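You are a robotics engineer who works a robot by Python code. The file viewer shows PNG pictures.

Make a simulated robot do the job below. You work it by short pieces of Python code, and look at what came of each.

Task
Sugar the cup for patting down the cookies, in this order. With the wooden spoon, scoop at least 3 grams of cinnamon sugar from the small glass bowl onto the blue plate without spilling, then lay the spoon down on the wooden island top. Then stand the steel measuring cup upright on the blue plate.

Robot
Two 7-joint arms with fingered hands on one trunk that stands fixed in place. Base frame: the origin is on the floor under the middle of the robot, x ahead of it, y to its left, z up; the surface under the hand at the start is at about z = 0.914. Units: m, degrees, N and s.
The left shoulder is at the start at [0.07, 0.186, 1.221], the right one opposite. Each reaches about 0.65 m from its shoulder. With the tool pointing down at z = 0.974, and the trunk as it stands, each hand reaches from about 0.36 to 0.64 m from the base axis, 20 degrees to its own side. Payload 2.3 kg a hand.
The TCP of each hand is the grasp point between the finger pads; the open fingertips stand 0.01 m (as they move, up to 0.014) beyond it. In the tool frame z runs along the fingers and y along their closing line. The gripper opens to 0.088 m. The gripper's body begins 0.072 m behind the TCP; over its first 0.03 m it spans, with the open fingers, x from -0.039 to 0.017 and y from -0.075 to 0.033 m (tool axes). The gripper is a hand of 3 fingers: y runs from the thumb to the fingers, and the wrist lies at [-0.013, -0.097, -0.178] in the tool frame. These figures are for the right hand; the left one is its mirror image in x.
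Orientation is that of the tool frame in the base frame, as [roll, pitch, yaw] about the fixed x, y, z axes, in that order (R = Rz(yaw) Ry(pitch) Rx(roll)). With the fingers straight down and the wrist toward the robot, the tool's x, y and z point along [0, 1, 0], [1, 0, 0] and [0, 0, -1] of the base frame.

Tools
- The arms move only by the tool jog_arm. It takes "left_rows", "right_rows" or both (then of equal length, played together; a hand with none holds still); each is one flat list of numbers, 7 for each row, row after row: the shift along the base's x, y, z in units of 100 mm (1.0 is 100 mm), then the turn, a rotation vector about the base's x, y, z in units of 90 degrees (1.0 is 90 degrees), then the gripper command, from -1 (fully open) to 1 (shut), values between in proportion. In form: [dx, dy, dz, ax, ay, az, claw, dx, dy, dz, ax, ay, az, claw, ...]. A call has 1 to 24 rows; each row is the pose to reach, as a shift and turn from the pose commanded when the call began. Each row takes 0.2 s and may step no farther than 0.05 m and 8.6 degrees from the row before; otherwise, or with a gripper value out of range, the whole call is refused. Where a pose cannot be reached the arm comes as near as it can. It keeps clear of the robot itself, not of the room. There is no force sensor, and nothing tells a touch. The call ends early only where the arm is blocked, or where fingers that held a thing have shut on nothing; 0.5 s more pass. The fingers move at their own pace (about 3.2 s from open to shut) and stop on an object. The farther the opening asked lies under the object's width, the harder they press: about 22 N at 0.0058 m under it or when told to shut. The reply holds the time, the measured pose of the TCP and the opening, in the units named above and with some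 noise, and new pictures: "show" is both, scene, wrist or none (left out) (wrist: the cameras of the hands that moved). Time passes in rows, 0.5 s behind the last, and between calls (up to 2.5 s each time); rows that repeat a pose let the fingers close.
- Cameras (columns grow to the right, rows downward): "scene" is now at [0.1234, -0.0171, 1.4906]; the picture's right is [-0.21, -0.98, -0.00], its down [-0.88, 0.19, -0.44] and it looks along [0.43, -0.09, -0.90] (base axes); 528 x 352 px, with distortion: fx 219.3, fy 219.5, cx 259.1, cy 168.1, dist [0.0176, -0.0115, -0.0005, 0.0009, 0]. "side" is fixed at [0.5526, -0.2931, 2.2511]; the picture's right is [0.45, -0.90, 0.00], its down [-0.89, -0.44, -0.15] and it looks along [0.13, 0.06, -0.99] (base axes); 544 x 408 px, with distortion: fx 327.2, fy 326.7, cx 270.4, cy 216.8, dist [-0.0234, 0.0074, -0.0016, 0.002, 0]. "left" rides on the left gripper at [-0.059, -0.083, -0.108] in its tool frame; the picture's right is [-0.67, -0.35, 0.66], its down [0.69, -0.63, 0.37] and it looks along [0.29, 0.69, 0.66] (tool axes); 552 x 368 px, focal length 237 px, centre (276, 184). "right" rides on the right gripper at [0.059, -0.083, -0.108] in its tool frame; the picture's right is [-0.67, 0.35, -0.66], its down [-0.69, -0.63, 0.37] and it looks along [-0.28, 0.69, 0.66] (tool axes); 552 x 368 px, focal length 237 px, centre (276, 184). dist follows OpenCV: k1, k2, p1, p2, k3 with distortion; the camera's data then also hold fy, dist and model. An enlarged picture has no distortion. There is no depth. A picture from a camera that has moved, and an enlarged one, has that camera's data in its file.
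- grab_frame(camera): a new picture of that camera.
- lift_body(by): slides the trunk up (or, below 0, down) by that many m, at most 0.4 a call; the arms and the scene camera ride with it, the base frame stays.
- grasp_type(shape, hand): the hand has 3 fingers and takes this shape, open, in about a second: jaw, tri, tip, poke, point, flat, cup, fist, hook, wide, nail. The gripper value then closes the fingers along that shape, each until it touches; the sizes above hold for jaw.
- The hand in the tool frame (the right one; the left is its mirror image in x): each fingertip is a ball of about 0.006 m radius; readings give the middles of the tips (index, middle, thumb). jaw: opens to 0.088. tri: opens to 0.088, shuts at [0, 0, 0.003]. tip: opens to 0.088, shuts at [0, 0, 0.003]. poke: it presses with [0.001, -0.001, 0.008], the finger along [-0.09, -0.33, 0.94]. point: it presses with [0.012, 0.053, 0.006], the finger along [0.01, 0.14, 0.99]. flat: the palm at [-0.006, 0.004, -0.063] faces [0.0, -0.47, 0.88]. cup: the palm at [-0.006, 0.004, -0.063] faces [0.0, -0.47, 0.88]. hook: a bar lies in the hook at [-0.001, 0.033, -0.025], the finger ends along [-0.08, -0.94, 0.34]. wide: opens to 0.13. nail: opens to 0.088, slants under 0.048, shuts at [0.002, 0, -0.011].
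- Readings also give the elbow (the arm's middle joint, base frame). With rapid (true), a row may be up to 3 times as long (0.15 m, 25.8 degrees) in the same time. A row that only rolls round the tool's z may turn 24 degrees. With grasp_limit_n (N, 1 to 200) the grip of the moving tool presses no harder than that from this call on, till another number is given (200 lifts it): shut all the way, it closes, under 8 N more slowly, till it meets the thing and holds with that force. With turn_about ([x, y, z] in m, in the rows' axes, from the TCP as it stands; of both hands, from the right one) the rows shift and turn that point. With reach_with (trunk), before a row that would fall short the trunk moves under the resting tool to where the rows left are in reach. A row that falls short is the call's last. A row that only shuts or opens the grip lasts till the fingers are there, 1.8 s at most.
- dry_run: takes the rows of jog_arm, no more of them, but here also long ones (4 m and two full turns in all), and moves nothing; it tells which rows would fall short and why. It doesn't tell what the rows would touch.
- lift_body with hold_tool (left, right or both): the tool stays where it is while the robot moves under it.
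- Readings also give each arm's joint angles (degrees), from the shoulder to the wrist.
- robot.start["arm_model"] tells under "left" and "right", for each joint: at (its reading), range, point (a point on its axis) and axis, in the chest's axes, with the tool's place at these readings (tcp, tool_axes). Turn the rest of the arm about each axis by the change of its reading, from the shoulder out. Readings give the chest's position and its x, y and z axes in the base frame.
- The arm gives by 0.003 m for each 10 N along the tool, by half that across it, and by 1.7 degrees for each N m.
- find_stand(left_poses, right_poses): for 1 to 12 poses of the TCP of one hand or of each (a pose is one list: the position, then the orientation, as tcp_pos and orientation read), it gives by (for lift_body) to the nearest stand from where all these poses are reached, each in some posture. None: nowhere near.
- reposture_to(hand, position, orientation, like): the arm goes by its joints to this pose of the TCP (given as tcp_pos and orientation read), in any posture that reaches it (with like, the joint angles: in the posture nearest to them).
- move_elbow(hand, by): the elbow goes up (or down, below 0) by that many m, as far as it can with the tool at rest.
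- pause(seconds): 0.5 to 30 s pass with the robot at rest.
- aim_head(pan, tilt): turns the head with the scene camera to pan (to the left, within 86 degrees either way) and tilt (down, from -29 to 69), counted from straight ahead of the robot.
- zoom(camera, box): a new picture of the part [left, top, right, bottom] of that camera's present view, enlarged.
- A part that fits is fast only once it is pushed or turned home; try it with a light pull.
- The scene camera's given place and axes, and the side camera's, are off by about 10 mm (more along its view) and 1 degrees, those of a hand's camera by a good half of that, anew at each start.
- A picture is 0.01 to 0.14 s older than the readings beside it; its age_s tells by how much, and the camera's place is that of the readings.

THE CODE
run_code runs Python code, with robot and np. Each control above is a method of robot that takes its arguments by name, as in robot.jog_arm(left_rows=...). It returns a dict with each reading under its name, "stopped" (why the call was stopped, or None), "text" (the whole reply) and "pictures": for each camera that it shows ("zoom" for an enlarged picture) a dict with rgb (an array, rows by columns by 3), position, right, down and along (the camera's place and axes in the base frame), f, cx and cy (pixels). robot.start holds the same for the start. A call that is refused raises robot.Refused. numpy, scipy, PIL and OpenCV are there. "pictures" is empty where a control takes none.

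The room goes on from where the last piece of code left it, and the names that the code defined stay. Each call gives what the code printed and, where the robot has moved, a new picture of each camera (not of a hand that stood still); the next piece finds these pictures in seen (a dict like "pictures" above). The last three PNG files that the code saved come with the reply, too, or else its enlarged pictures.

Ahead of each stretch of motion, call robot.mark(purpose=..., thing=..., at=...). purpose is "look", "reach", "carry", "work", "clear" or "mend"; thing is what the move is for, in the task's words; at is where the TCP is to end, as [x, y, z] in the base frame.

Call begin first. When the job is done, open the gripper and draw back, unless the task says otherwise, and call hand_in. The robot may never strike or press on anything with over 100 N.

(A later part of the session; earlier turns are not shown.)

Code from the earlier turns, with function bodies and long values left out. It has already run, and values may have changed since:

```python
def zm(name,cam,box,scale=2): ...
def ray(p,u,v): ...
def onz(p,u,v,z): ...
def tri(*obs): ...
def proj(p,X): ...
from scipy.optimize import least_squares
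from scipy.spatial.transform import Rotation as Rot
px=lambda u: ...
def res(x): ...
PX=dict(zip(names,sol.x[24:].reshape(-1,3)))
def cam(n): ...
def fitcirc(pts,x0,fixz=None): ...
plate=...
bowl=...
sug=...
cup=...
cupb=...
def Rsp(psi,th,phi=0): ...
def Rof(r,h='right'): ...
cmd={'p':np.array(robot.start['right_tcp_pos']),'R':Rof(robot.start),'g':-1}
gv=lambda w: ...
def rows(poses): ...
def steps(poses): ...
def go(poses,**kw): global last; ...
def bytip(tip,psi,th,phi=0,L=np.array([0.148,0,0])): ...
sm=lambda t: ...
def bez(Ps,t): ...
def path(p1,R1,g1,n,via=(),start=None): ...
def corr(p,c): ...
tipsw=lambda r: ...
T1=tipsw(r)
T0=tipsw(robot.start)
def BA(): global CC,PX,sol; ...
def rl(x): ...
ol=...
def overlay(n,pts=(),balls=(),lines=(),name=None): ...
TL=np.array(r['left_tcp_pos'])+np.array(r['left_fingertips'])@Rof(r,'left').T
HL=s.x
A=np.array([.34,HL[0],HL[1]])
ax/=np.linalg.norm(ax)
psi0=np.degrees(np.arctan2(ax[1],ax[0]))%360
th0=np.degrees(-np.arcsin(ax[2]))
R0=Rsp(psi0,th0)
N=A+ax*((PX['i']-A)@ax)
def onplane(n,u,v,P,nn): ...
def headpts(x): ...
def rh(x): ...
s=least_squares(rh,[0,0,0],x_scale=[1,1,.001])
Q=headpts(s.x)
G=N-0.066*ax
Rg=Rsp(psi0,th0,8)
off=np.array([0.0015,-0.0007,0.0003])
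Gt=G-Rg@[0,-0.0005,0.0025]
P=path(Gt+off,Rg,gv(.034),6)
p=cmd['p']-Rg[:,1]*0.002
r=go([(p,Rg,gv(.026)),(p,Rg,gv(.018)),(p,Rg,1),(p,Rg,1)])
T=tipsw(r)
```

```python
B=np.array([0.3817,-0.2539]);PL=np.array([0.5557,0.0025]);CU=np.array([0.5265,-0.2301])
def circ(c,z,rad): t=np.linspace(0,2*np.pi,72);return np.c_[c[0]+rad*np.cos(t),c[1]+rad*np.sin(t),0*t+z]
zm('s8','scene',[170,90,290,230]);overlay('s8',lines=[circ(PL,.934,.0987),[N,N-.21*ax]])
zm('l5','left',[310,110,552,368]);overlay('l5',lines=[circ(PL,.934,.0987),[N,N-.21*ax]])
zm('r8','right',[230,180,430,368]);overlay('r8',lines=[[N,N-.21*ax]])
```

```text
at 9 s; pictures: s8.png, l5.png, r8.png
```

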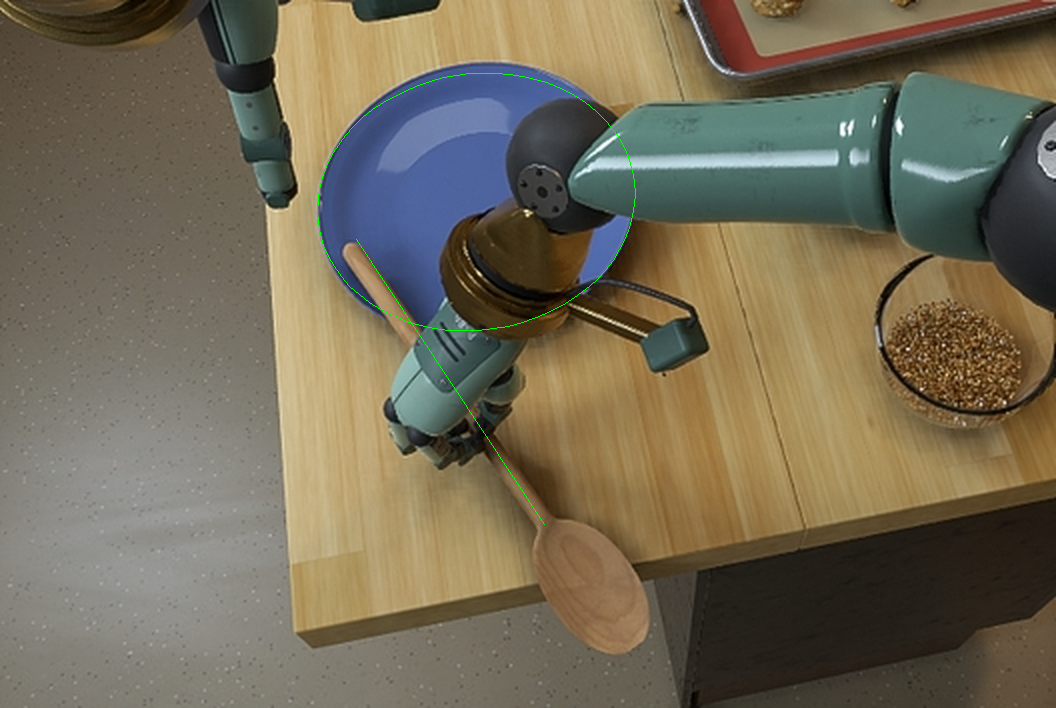

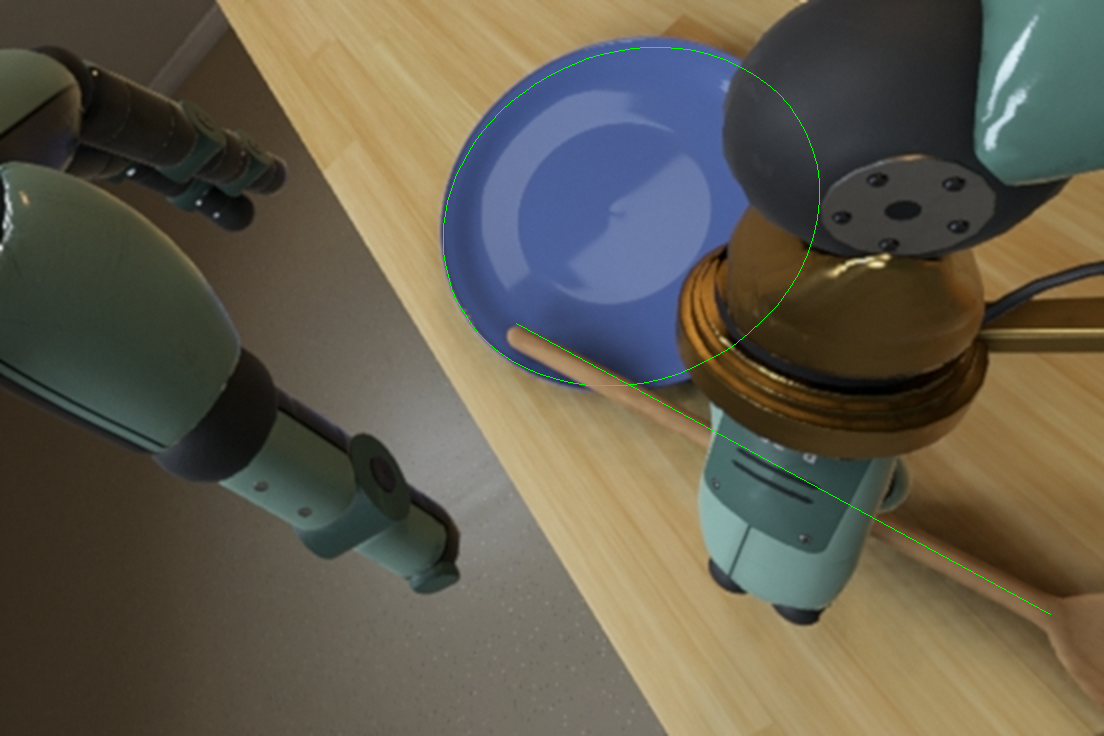

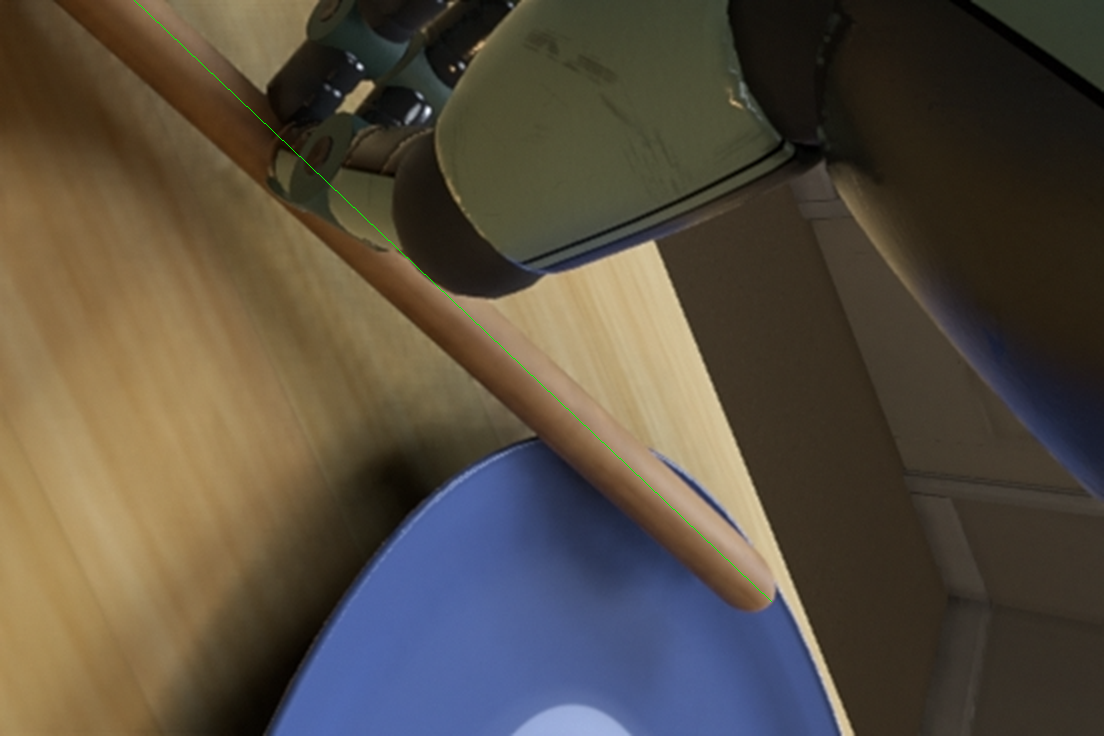

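```python
robot.mark(purpose='mend',thing='wooden spoon',at=cmd['p'].tolist())
p=cmd['p']
r=go([(p,Rg,gv(.010)),(p,Rg,gv(.014)),(p,Rg,gv(.018)),(p,Rg,gv(.024))])
T=tipsw(r);print([Rg.T@(t-G) for t in T])
zm('r7','right',[150,100,420,368]);overlay('r7',balls=T,lines=[[N,N-.2*ax]])
zm('s7','scene',[185,130,270,225]);overlay('s7',balls=T,lines=[[N,N-.2*ax]])
zm('l5','left',[310,110,552,368]);overlay('l5',lines=[circ(PL,.934,.0987),[N,N-.21*ax]])
```

```text
time_s: 10.7
right_tcp_pos: [0.3949, 0.024, 0.9349]
right_orientation: [-172.1, 5.9, -157.4]
right_opening: 0.0214
right_shape: jaw
right_fingertips: [[0.005, 0.0179, 0.0045], [-0.0088, 0.0177, 0.0029], [0.0006, -0.0179, 0.0032]]
right_joint angles: [87.8, 10.8, 68.1, 73.2, -59.9, -47.4, -66.4]
right_elbow: [0.2988, -0.207, 1.2045]
right joints allow a turn about the tool's z of: [20.0, -30.0]
trunk travel left (down, up): [-0.779, 0.061]
chest position: [0.0067, -0.0002, 1.2219]
chest axes: [[1.0, 0.0, -0.0055], [0.0, 1.0, -0.0002], [0.0055, 0.0002, 1.0]]
head pan, tilt: [-12.2, 63.6]
stopped None err [-0.002   0.0032  0.0004] [0.0814 0.0635 0.2723]
[array([0.0045, 0.0187, 0.0009]), array([-0.0093,  0.0186, -0.0007]), array([-0.    , -0.017 , -0.0003])]
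at 11 s; pictures: scene, right, side, r7.png, s7.png, l5.png
```

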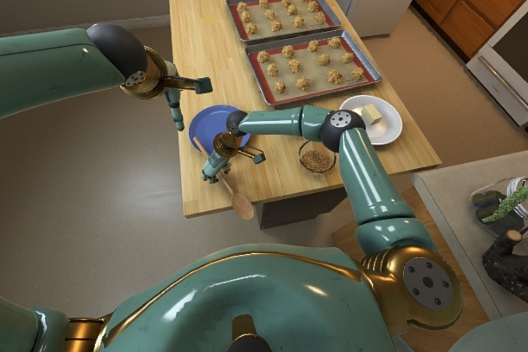

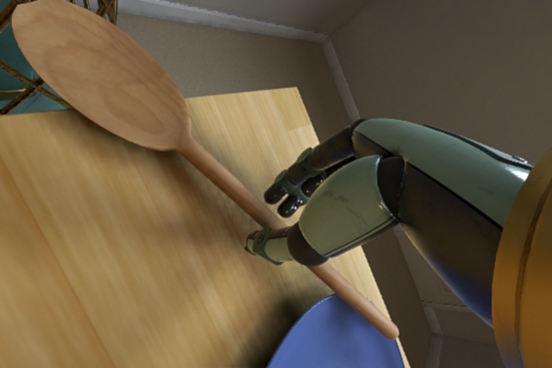

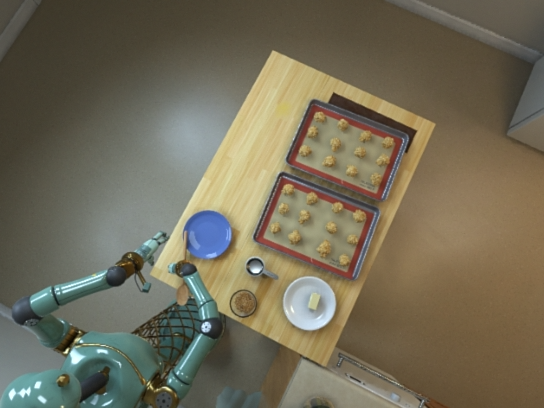

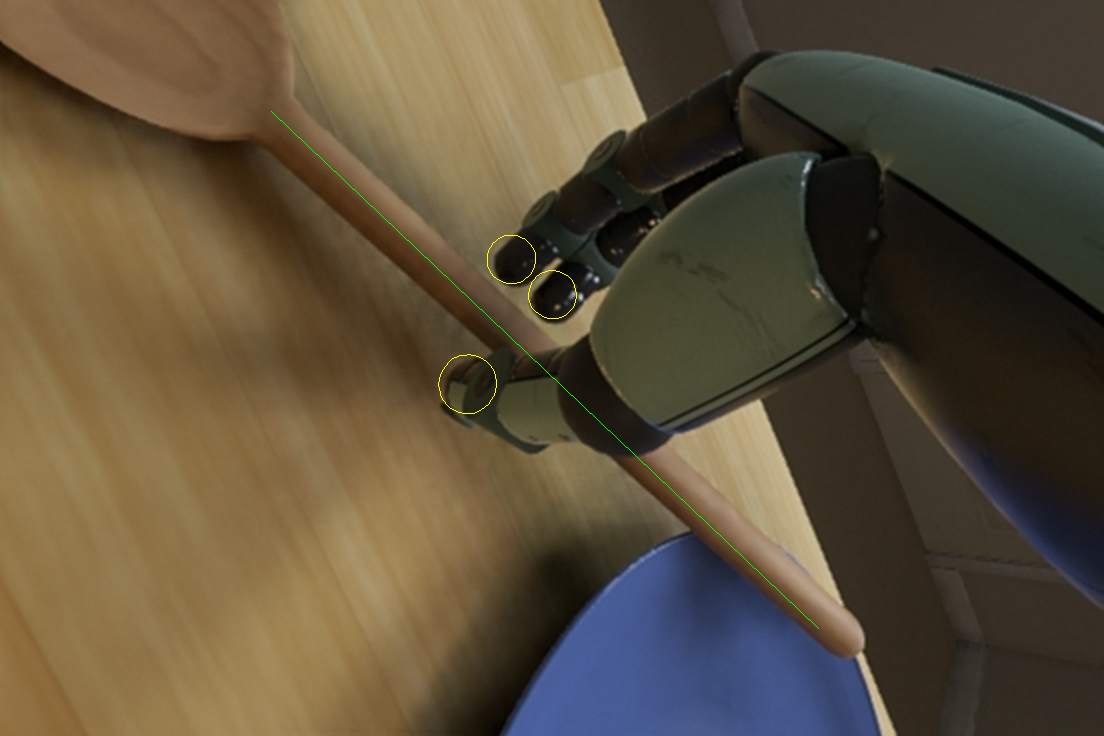

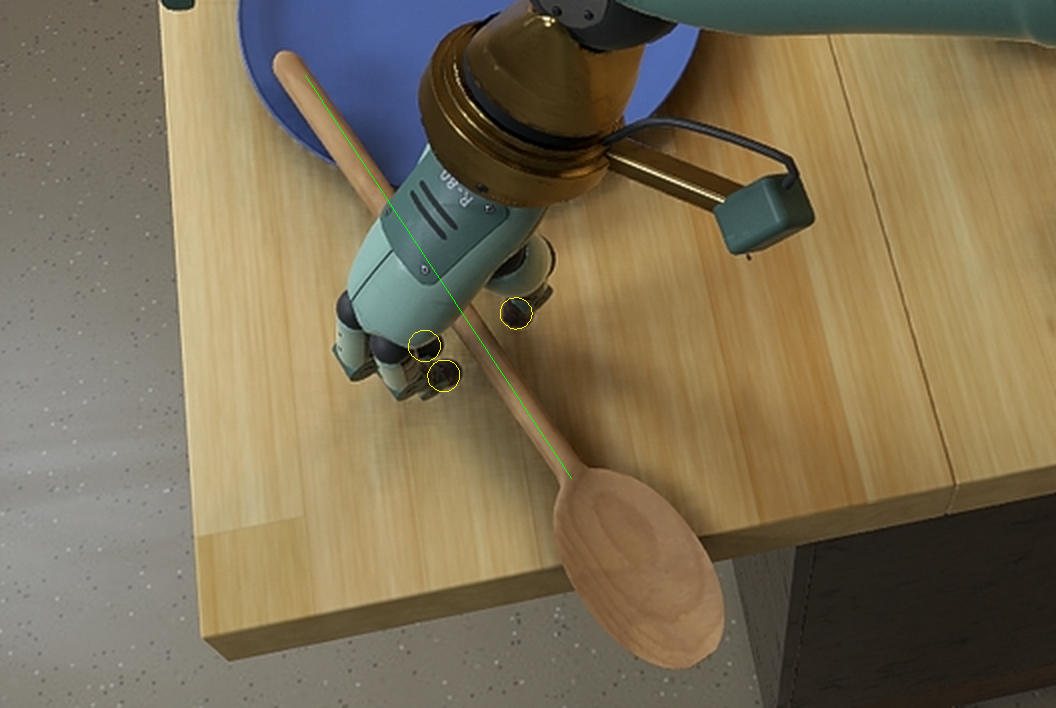

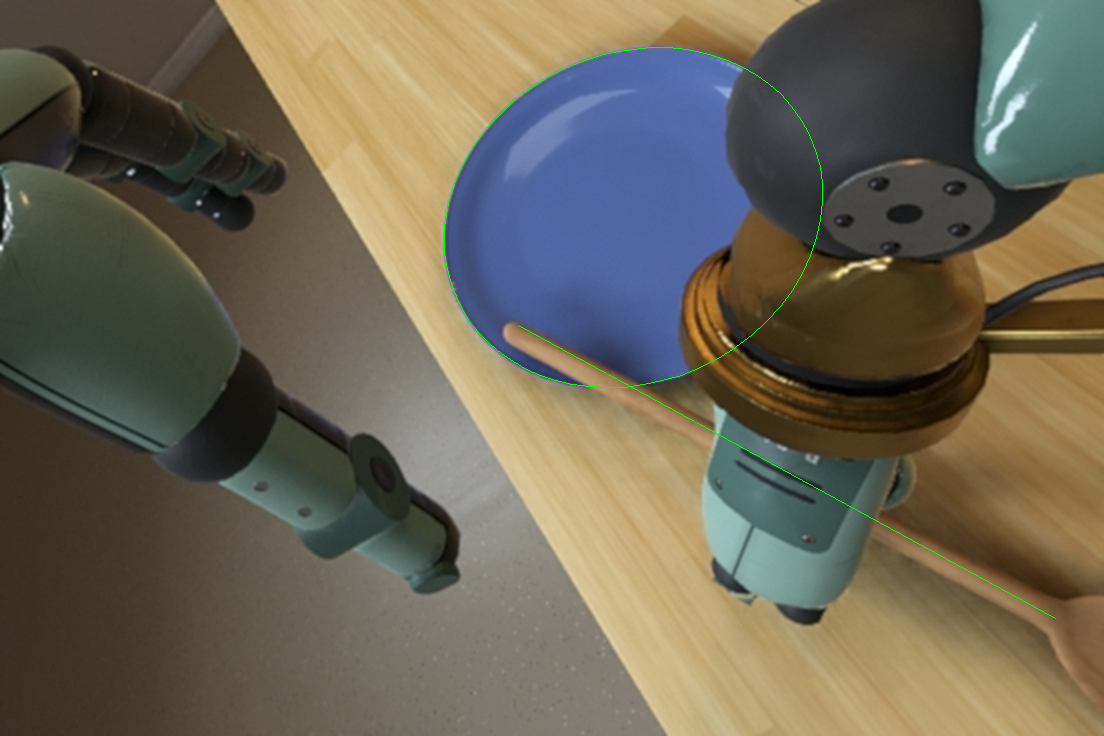

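```python
Rg=Rsp(203.2,th0,7)
p=cmd['p']+Rg[:,2]*0.0066+Rg[:,1]*0.0005
robot.mark(purpose='mend',thing='wooden spoon',at=p.tolist())
r=go([((p+cmd['p'])/2,Rg,gv(.020)),(p,Rg,gv(.020)),(p,Rg,gv(.020)),(p,Rg,1),(p,Rg,1)],grasp_limit_n=7)
T=tipsw(r);print([Rg.T@(t-G) for t in T],T)
zm('r7','right',[200,150,350,280]);overlay('r7',balls=T,lines=[[N,N-.2*ax]])
zm('s7','scene',[190,150,270,225]);overlay('s7',balls=T,lines=[[N,N-.2*ax]])
zm('l5','left',[310,110,552,368]);overlay('l5',lines=[circ(PL,.934,.0987),[N,N-.21*ax]])
```

```text
time_s: 13.1
right_tcp_pos: [0.3964, 0.0246, 0.9286]
right_orientation: [-173.2, 5.9, -156.8]
right_opening: 0.0014
right_shape: jaw
right_fingertips: [[0.0052, 0.0031, 0.0033], [-0.0095, 0.0047, 0.0025], [-0.0001, -0.0053, 0.0016]]
right_joint angles: [85.9, 10.8, 68.8, 71.3, -59.1, -47.7, -69.4]
right_elbow: [0.2989, -0.2065, 1.1992]
right joints allow a turn about the tool's z of: [20.0, -30.0]
trunk travel left (down, up): [-0.779, 0.061]
chest position: [0.0065, -0.0002, 1.2219]
chest axes: [[1.0, 0.0, -0.0053], [0.0, 1.0, -0.0002], [0.0053, 0.0002, 1.0]]
head pan, tilt: [-12.2, 63.6]
stopped None err [-0.0012  0.0038  0.0007] [0.172  0.1037 0.0206]
[array([0.0037, 0.0048, 0.0062]), array([-0.011 ,  0.0064,  0.0054]), array([-0.0016, -0.0036,  0.0045])] [[0.3909 0.0252 0.9244]
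 [0.4037 0.0325 0.9266]
 [0.3987 0.0197 0.9277]]
at 13 s; pictures: scene, right, side, r7.png, s7.png, l5.png
```

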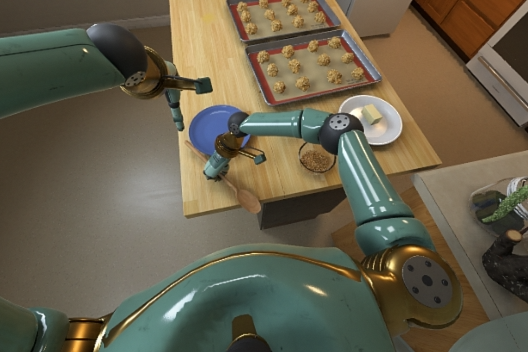

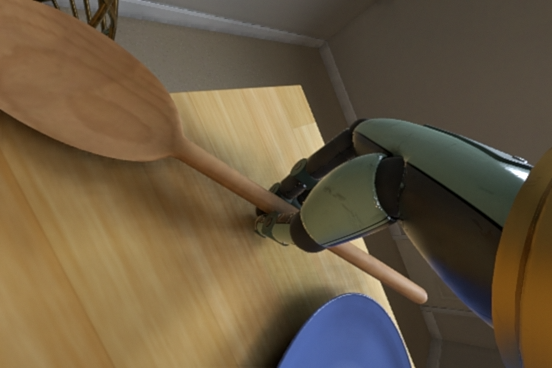

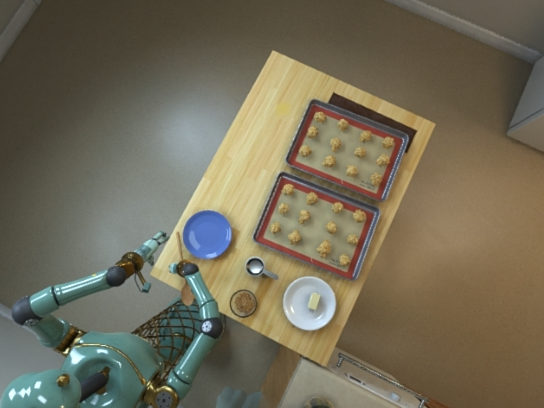

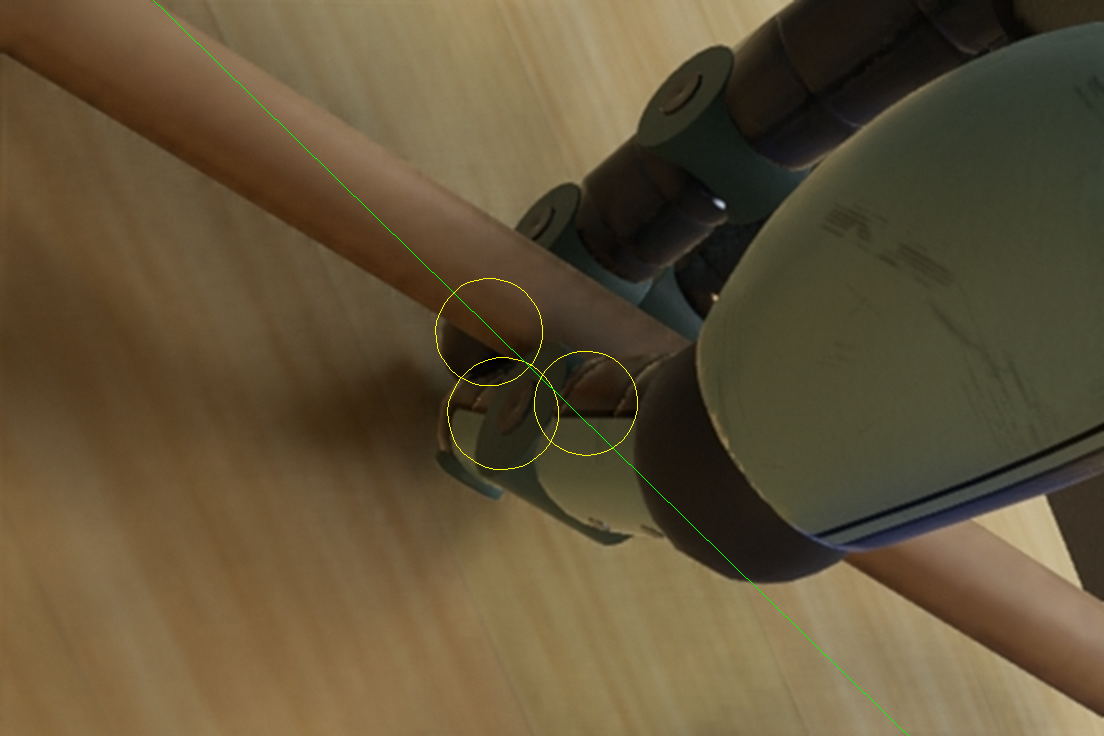

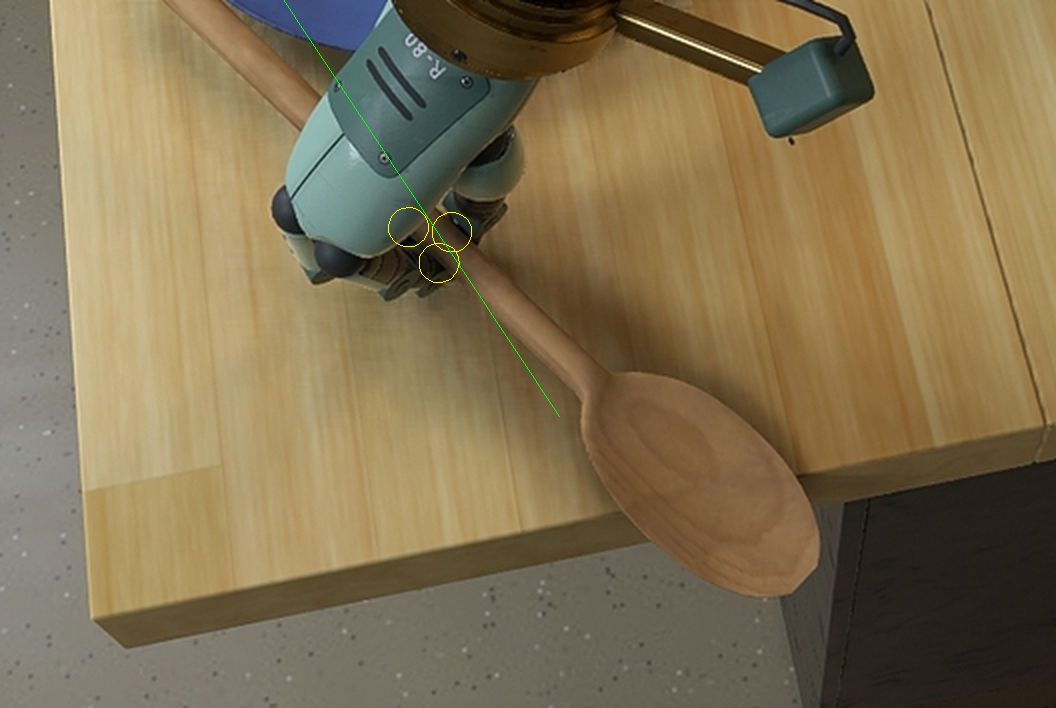

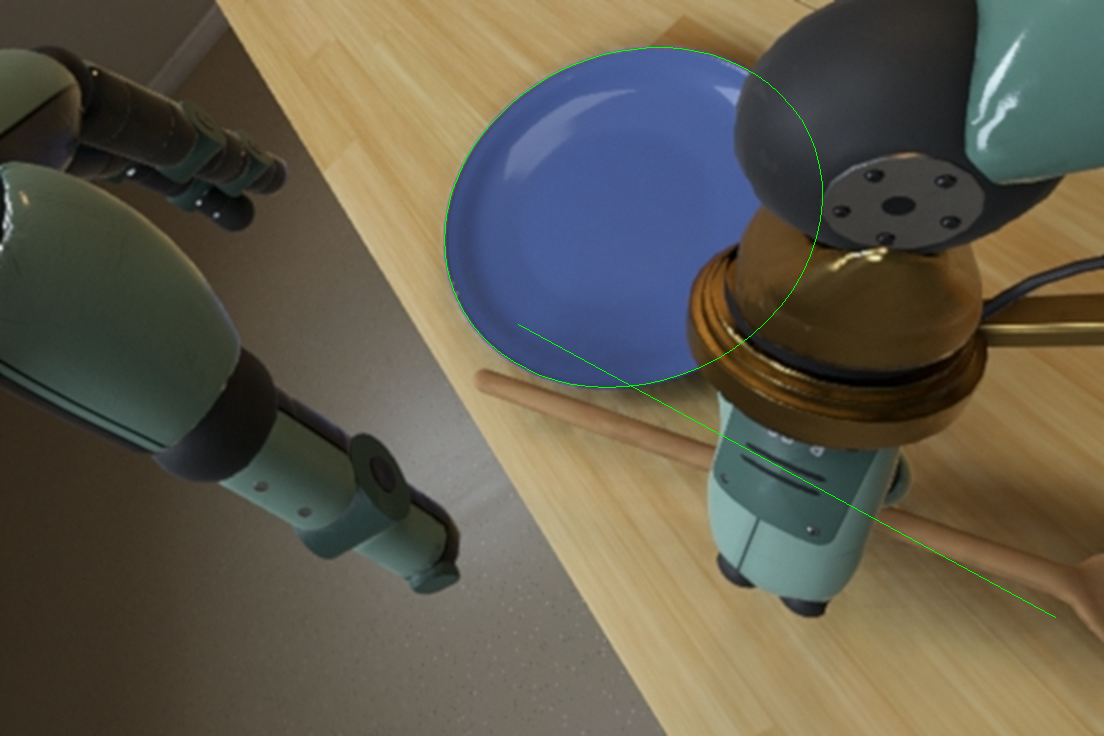

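```python
zm('r9','right',[0,0,552,368]);zm('s9','scene',[178,130,270,222]);zm('t5','side',[160,225,215,312])
```

```text
at 13 s; pictures: r9.png, s9.png, t5.png
```

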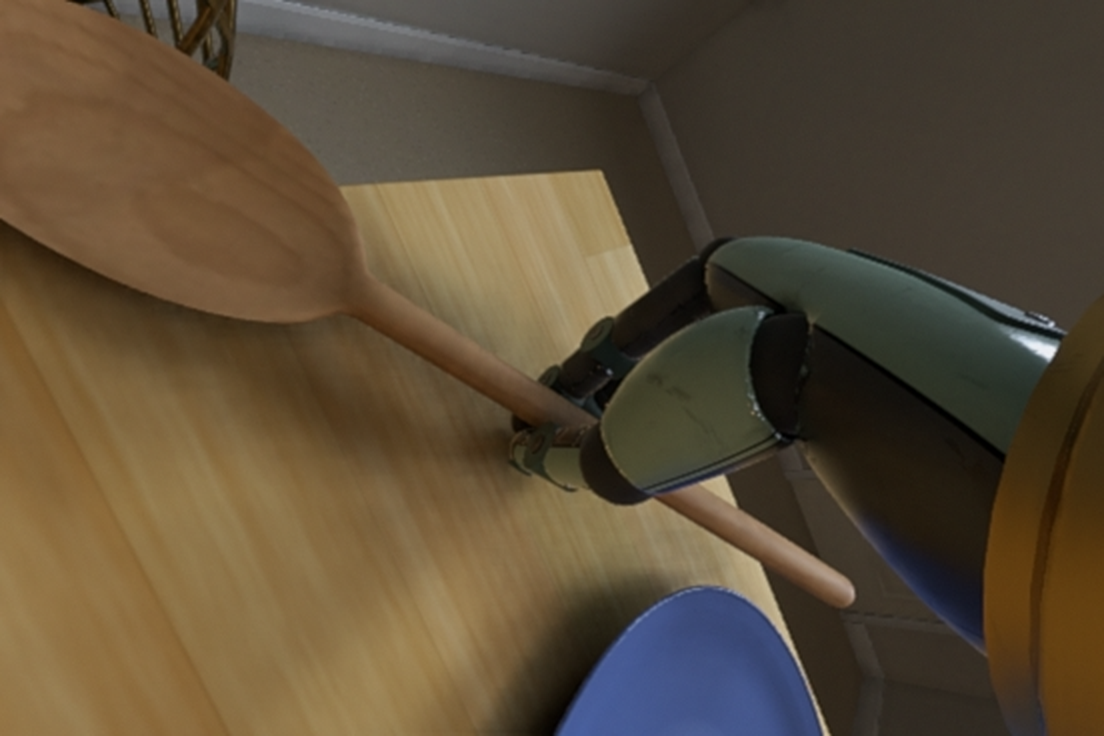

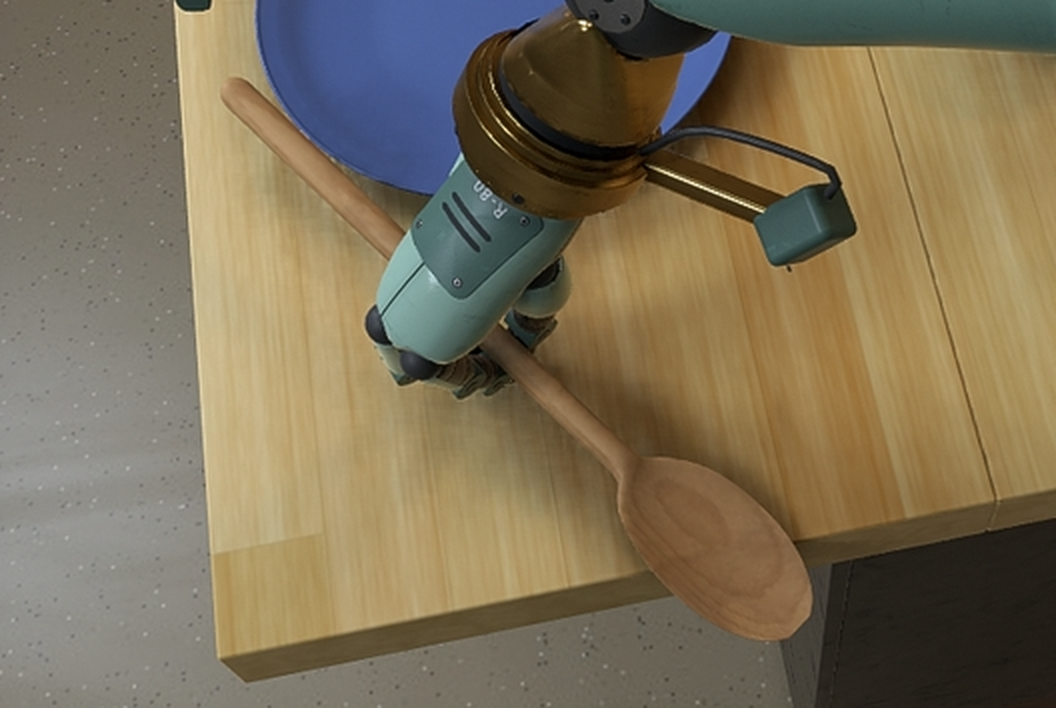

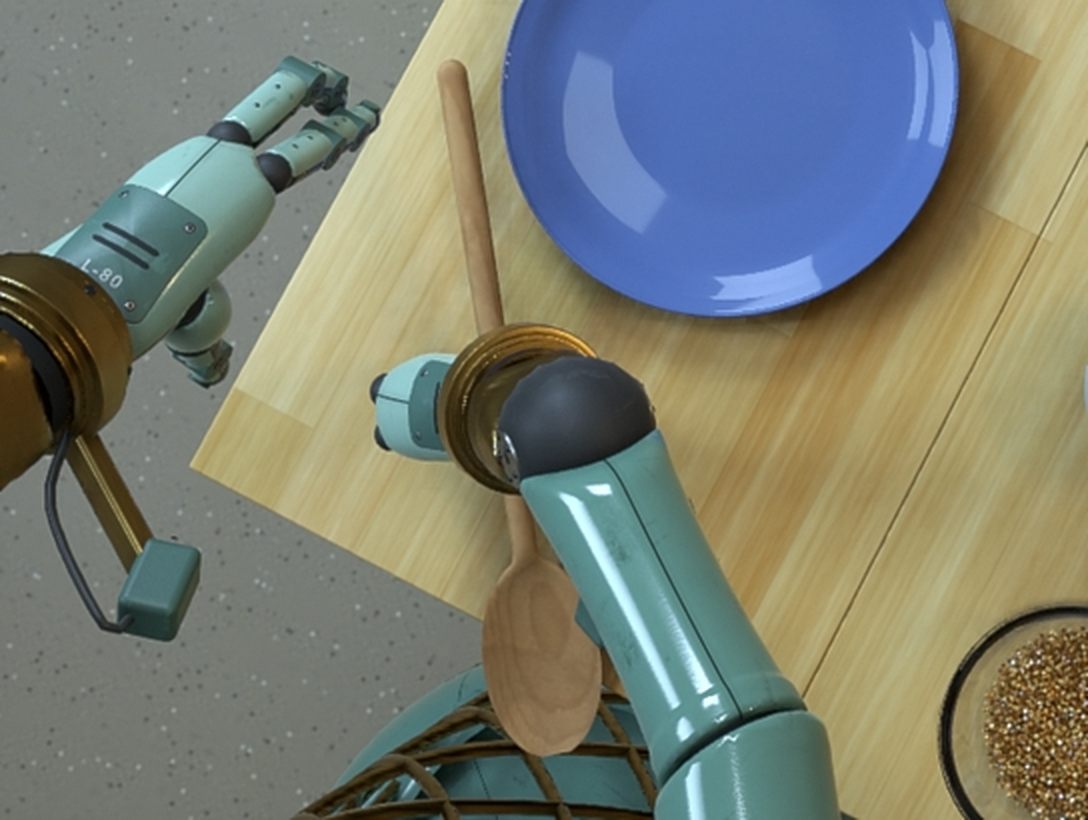

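```python
zm('s10','scene',[200,160,240,190]);zm('r10','right',[240,170,320,250]);zm('l6','left',[330,200,552,368])
```

```text
at 13 s; pictures: s10.png, r10.png, l6.png
```

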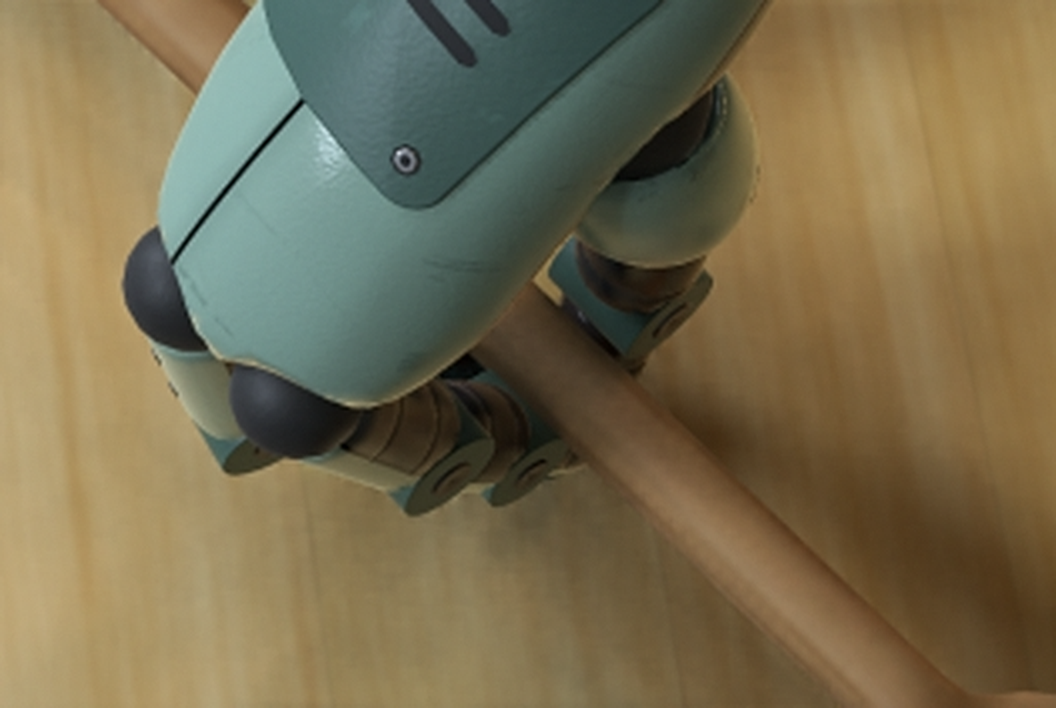

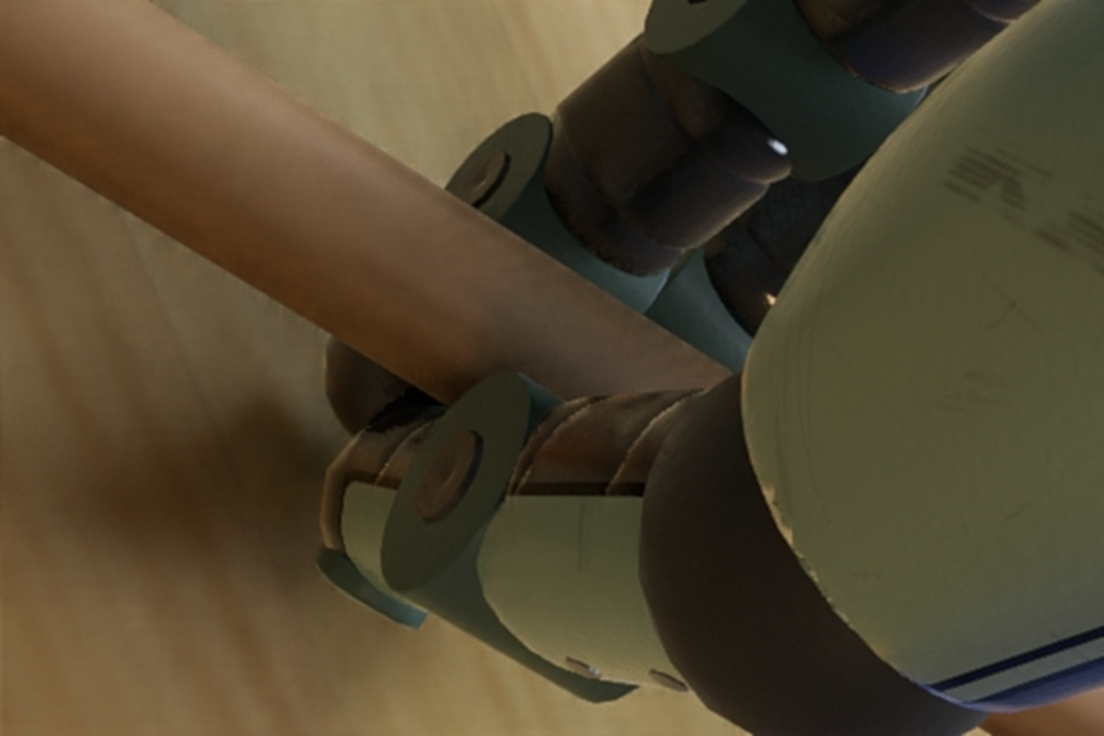

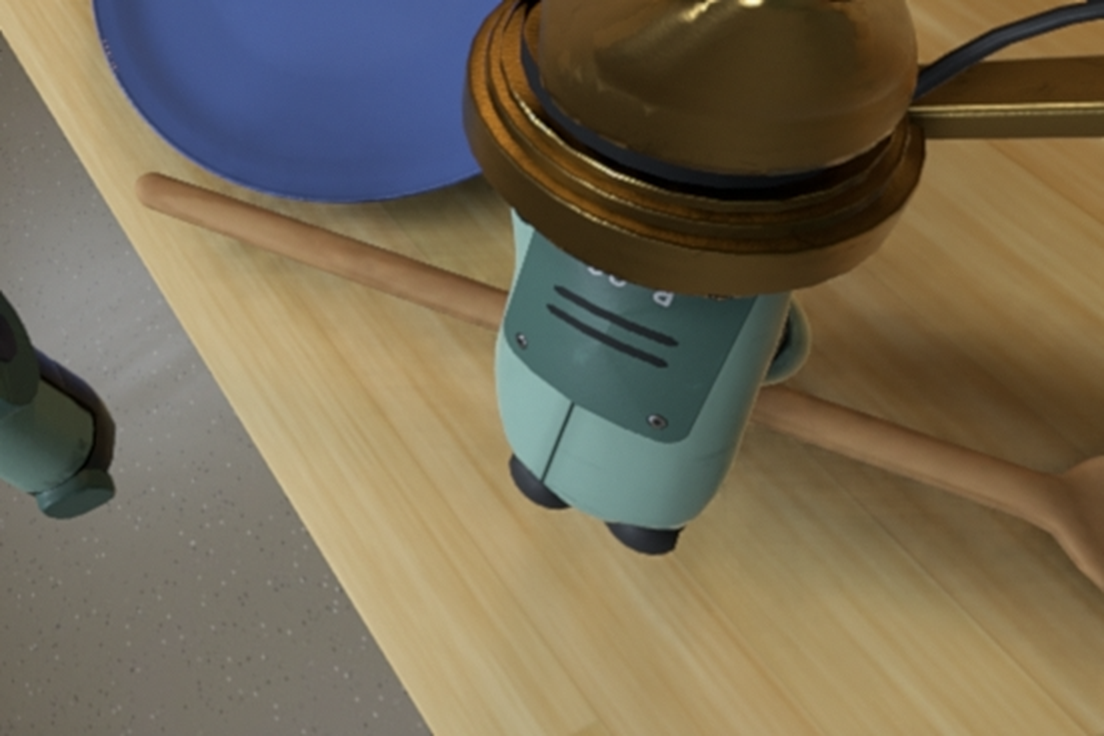

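```python
# spoon model in its own frame (origin neck, x to tip, z down)
hx=np.array([0,4,8.4,12.5,15,19,24,27,34,40,46,51,57,61,65,70,73.3,77,79,80.4,83])/1000
hw=np.array([6,10.8,14.6,17,18.3,20.2,21.4,22.1,23.3,23.6,23.6,23.2,22.3,21.4,20.1,17.9,16.3,13.3,12,10.4,5.8])/1000
hz=lambda x:-0.0022-x*0.018
rim=np.r_[np.c_[hx,hw,hz(hx)],np.c_[hx,-hw,hz(hx)][::-1]]
def segd(p,Q):
    a=Q[:-1];b=Q[1:]-a;t=np.clip(((p-a)*b).sum(1)/(b*b).sum(1),0,1);D=p-a-t[:,None]*b;d=np.linalg.norm(D,axis=1);i=d.argmin()
    return d[i]*np.sign(b[i,0]*D[i,1]-b[i,1]*D[i,0])
KP={'h':[-.2084,0,0],'i':[0,0,-.0009],'k':[.083,.0058,-.0033],'m':[.083,-.0058,-.0033]}
def fitspoon(x0,kps=(),out={},axp=()):
    def rr(x):
        R=Rsp(*x[3:]);P=x[:3];o=[]
        sc=lambda c:np.linalg.norm(P-c['position'])/c['f']*1000
        for k,n,u,v in kps:
            oo,d=ray(cam(n),px(u),px(v));o+=list(np.cross(P+R@KP[k]-oo,d)*1000)
        for n,L in out.items():
            c=cam(n);Q=proj(c,P+rim@R.T)
            o+=[segd(np.array([px(u),px(v)]),Q)*sc(c)*(.6 if n[0]=='r' else 1) for u,v in L]
        for n,u,v in axp:
            oo,d=ray(cam(n),px(u),px(v));nn=np.cross(d,R[:,0]);o.append((P-oo)@nn/np.linalg.norm(nn)*1000)
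        return np.array(o)
    s=least_squares(rr,x0,x_scale=[.001]*3+[1]*3);print('spoon',s.x,'rms',s.fun.std(),np.abs(s.fun).max());return s.x
x=fitspoon([*N,215,2,8],kps=[('h','r9',838,591),('h','s9',237,94),('h','t5',453,75),('h','l6',156,192),('i','r9',357,293),('i','s9',628,468),('i','l6',1062,503),('i','t5',525,562),('k','s9',788,637),('m','s9',809,615)],
out={'r9':[(100,8),(190,56),(260,106),(320,162),(352,215),(290,322),(220,315),(140,292),(60,255),(5,222)],'s9':[(680,459),(730,481),(780,527),(808,575),(750,634),(700,612),(660,578),(625,525)],'t5':[(483,640),(490,700),(510,738),(600,690),(589,728),(493,590)]})
def inhand(x,r):
    Rt=Rof(r);Pn=Rt.T@(x[:3]-np.array(r['right_tcp_pos']));Rn=Rt.T@Rsp(*x[3:])
    print('neck in tool',Pn,'axis',Rn[:,0],'euler',Rot.from_matrix(Rn).as_euler('xyz',degrees=True),'at x=0',Pn-Rn[:,0]*Pn[0]/Rn[0,0]);return Pn,Rn
Pn,Rn=inhand(x,r)
for k in KP:print(k,x[:3]+Rsp(*x[3:])@KP[k])
```

```text
spoon [  0.3397  -0.0143   0.9308 215.167    8.5506 -15.9897] rms 0.6378970620272073 1.4763965535168344
neck in tool [ 0.0668 -0.0144 -0.0075] axis [ 0.9776 -0.1979  0.0724] euler [-23.8845  -4.1514 -11.4425] at x=0 [ 0.     -0.0009 -0.0124]
h [0.5082 0.1044 0.9618]
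i [ 0.3397 -0.0146  0.9317]
k [ 0.2693 -0.0581  0.9232]
m [ 0.2762 -0.067   0.92  ]
at 13 s; pictures: none, as the robot has not moved
```

```python
Rt=Rof(r);tp=np.array(r['right_tcp_pos'])
def T3(*o):
    X,e=tri(*[(cam(n),px(u),px(v)) for n,u,v in o]);return (Rt.T@(X-tp))*1000,max(e)
print('idx DIP',T3(('s10',533,477),('r10',490,178)))
print('idx PIP',T3(('s10',450,480),('r7',680,93)))
print('th IP',T3(('s10',668,324),('r10',450,476)))
print('th MCP',T3(('s10',668,160),('r7',770,440)))
print('idx MCP',T3(('s10',295,395),('r9',735,272)))
print('rod',T3(('s10',560,370),('r10',560,350)))
g=robot.grab_frame(camera='right');print(g['text'])
print([m for m in dir(robot) if not m.startswith('_')])
```

```text
idx DIP (array([ 13.436 ,   7.3444, -10.3595]), np.float64(0.0015))
idx PIP (array([ 14.8926,  15.0373, -29.648 ]), np.float64(0.0011))
th IP (array([  8.319 , -16.0028, -14.3452]), np.float64(0.0015))
th MCP (array([  2.7515, -25.8738, -44.5095]), np.float64(0.0009))
idx MCP (array([  8.7315,  22.0835, -67.9486]), np.float64(0.0024))
rod (array([  5.2958,  -2.5031, -13.9224]), np.float64(0.0016))
taken
['Refused', 'start']
at 13 s; pictures: none, as the robot has not moved
```

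```python
p=cmd['p']+[0.004,-0.006,0.012]
robot.mark(purpose='carry',thing='wooden spoon',at=p.tolist())
r=go(path(p,Rg,1,4))
def spoonpose(r):
    Rt=Rof(r);return np.array(r['right_tcp_pos'])+Rt@Pn,Rt@Rn
def spl(r):
    P,R=spoonpose(r);return [P+rim@R.T,[P,P+R@KP['h']]]
zm('r9','right',[0,0,552,368]);overlay('r9',lines=spl(r));zm('s9','scene',[178,130,270,222]);overlay('s9',lines=spl(r));zm('l6','left',[330,200,552,368]);overlay('l6',lines=spl(r))
```

```text
time_s: 14.3
right_tcp_pos: [0.4006, 0.0167, 0.9394]
right_orientation: [-173.2, 5.9, -156.8]
right_opening: 0.0011
right_shape: jaw
right_fingertips: [[0.0058, 0.0014, 0.0031], [-0.0088, 0.0041, 0.0013], [-0.0001, -0.0053, 0.0016]]
right_joint angles: [87.6, 12.3, 69.3, 72.2, -58.2, -49.2, -69.7]
right_elbow: [0.2969, -0.2129, 1.2001]
right joints allow a turn about the tool's z of: [20.0, -30.0]
trunk travel left (down, up): [-0.779, 0.061]
chest position: [0.0065, -0.0004, 1.2219]
chest axes: [[1.0, 0.0, -0.0053], [0.0, 1.0, 0.0], [0.0053, 0.0, 1.0]]
head pan, tilt: [-12.2, 63.6]
stopped None err [-0.001   0.0019 -0.0005] [0.172  0.1037 0.0206]
at 14 s; pictures: scene, right, side, r9.png, s9.png, l6.png
```

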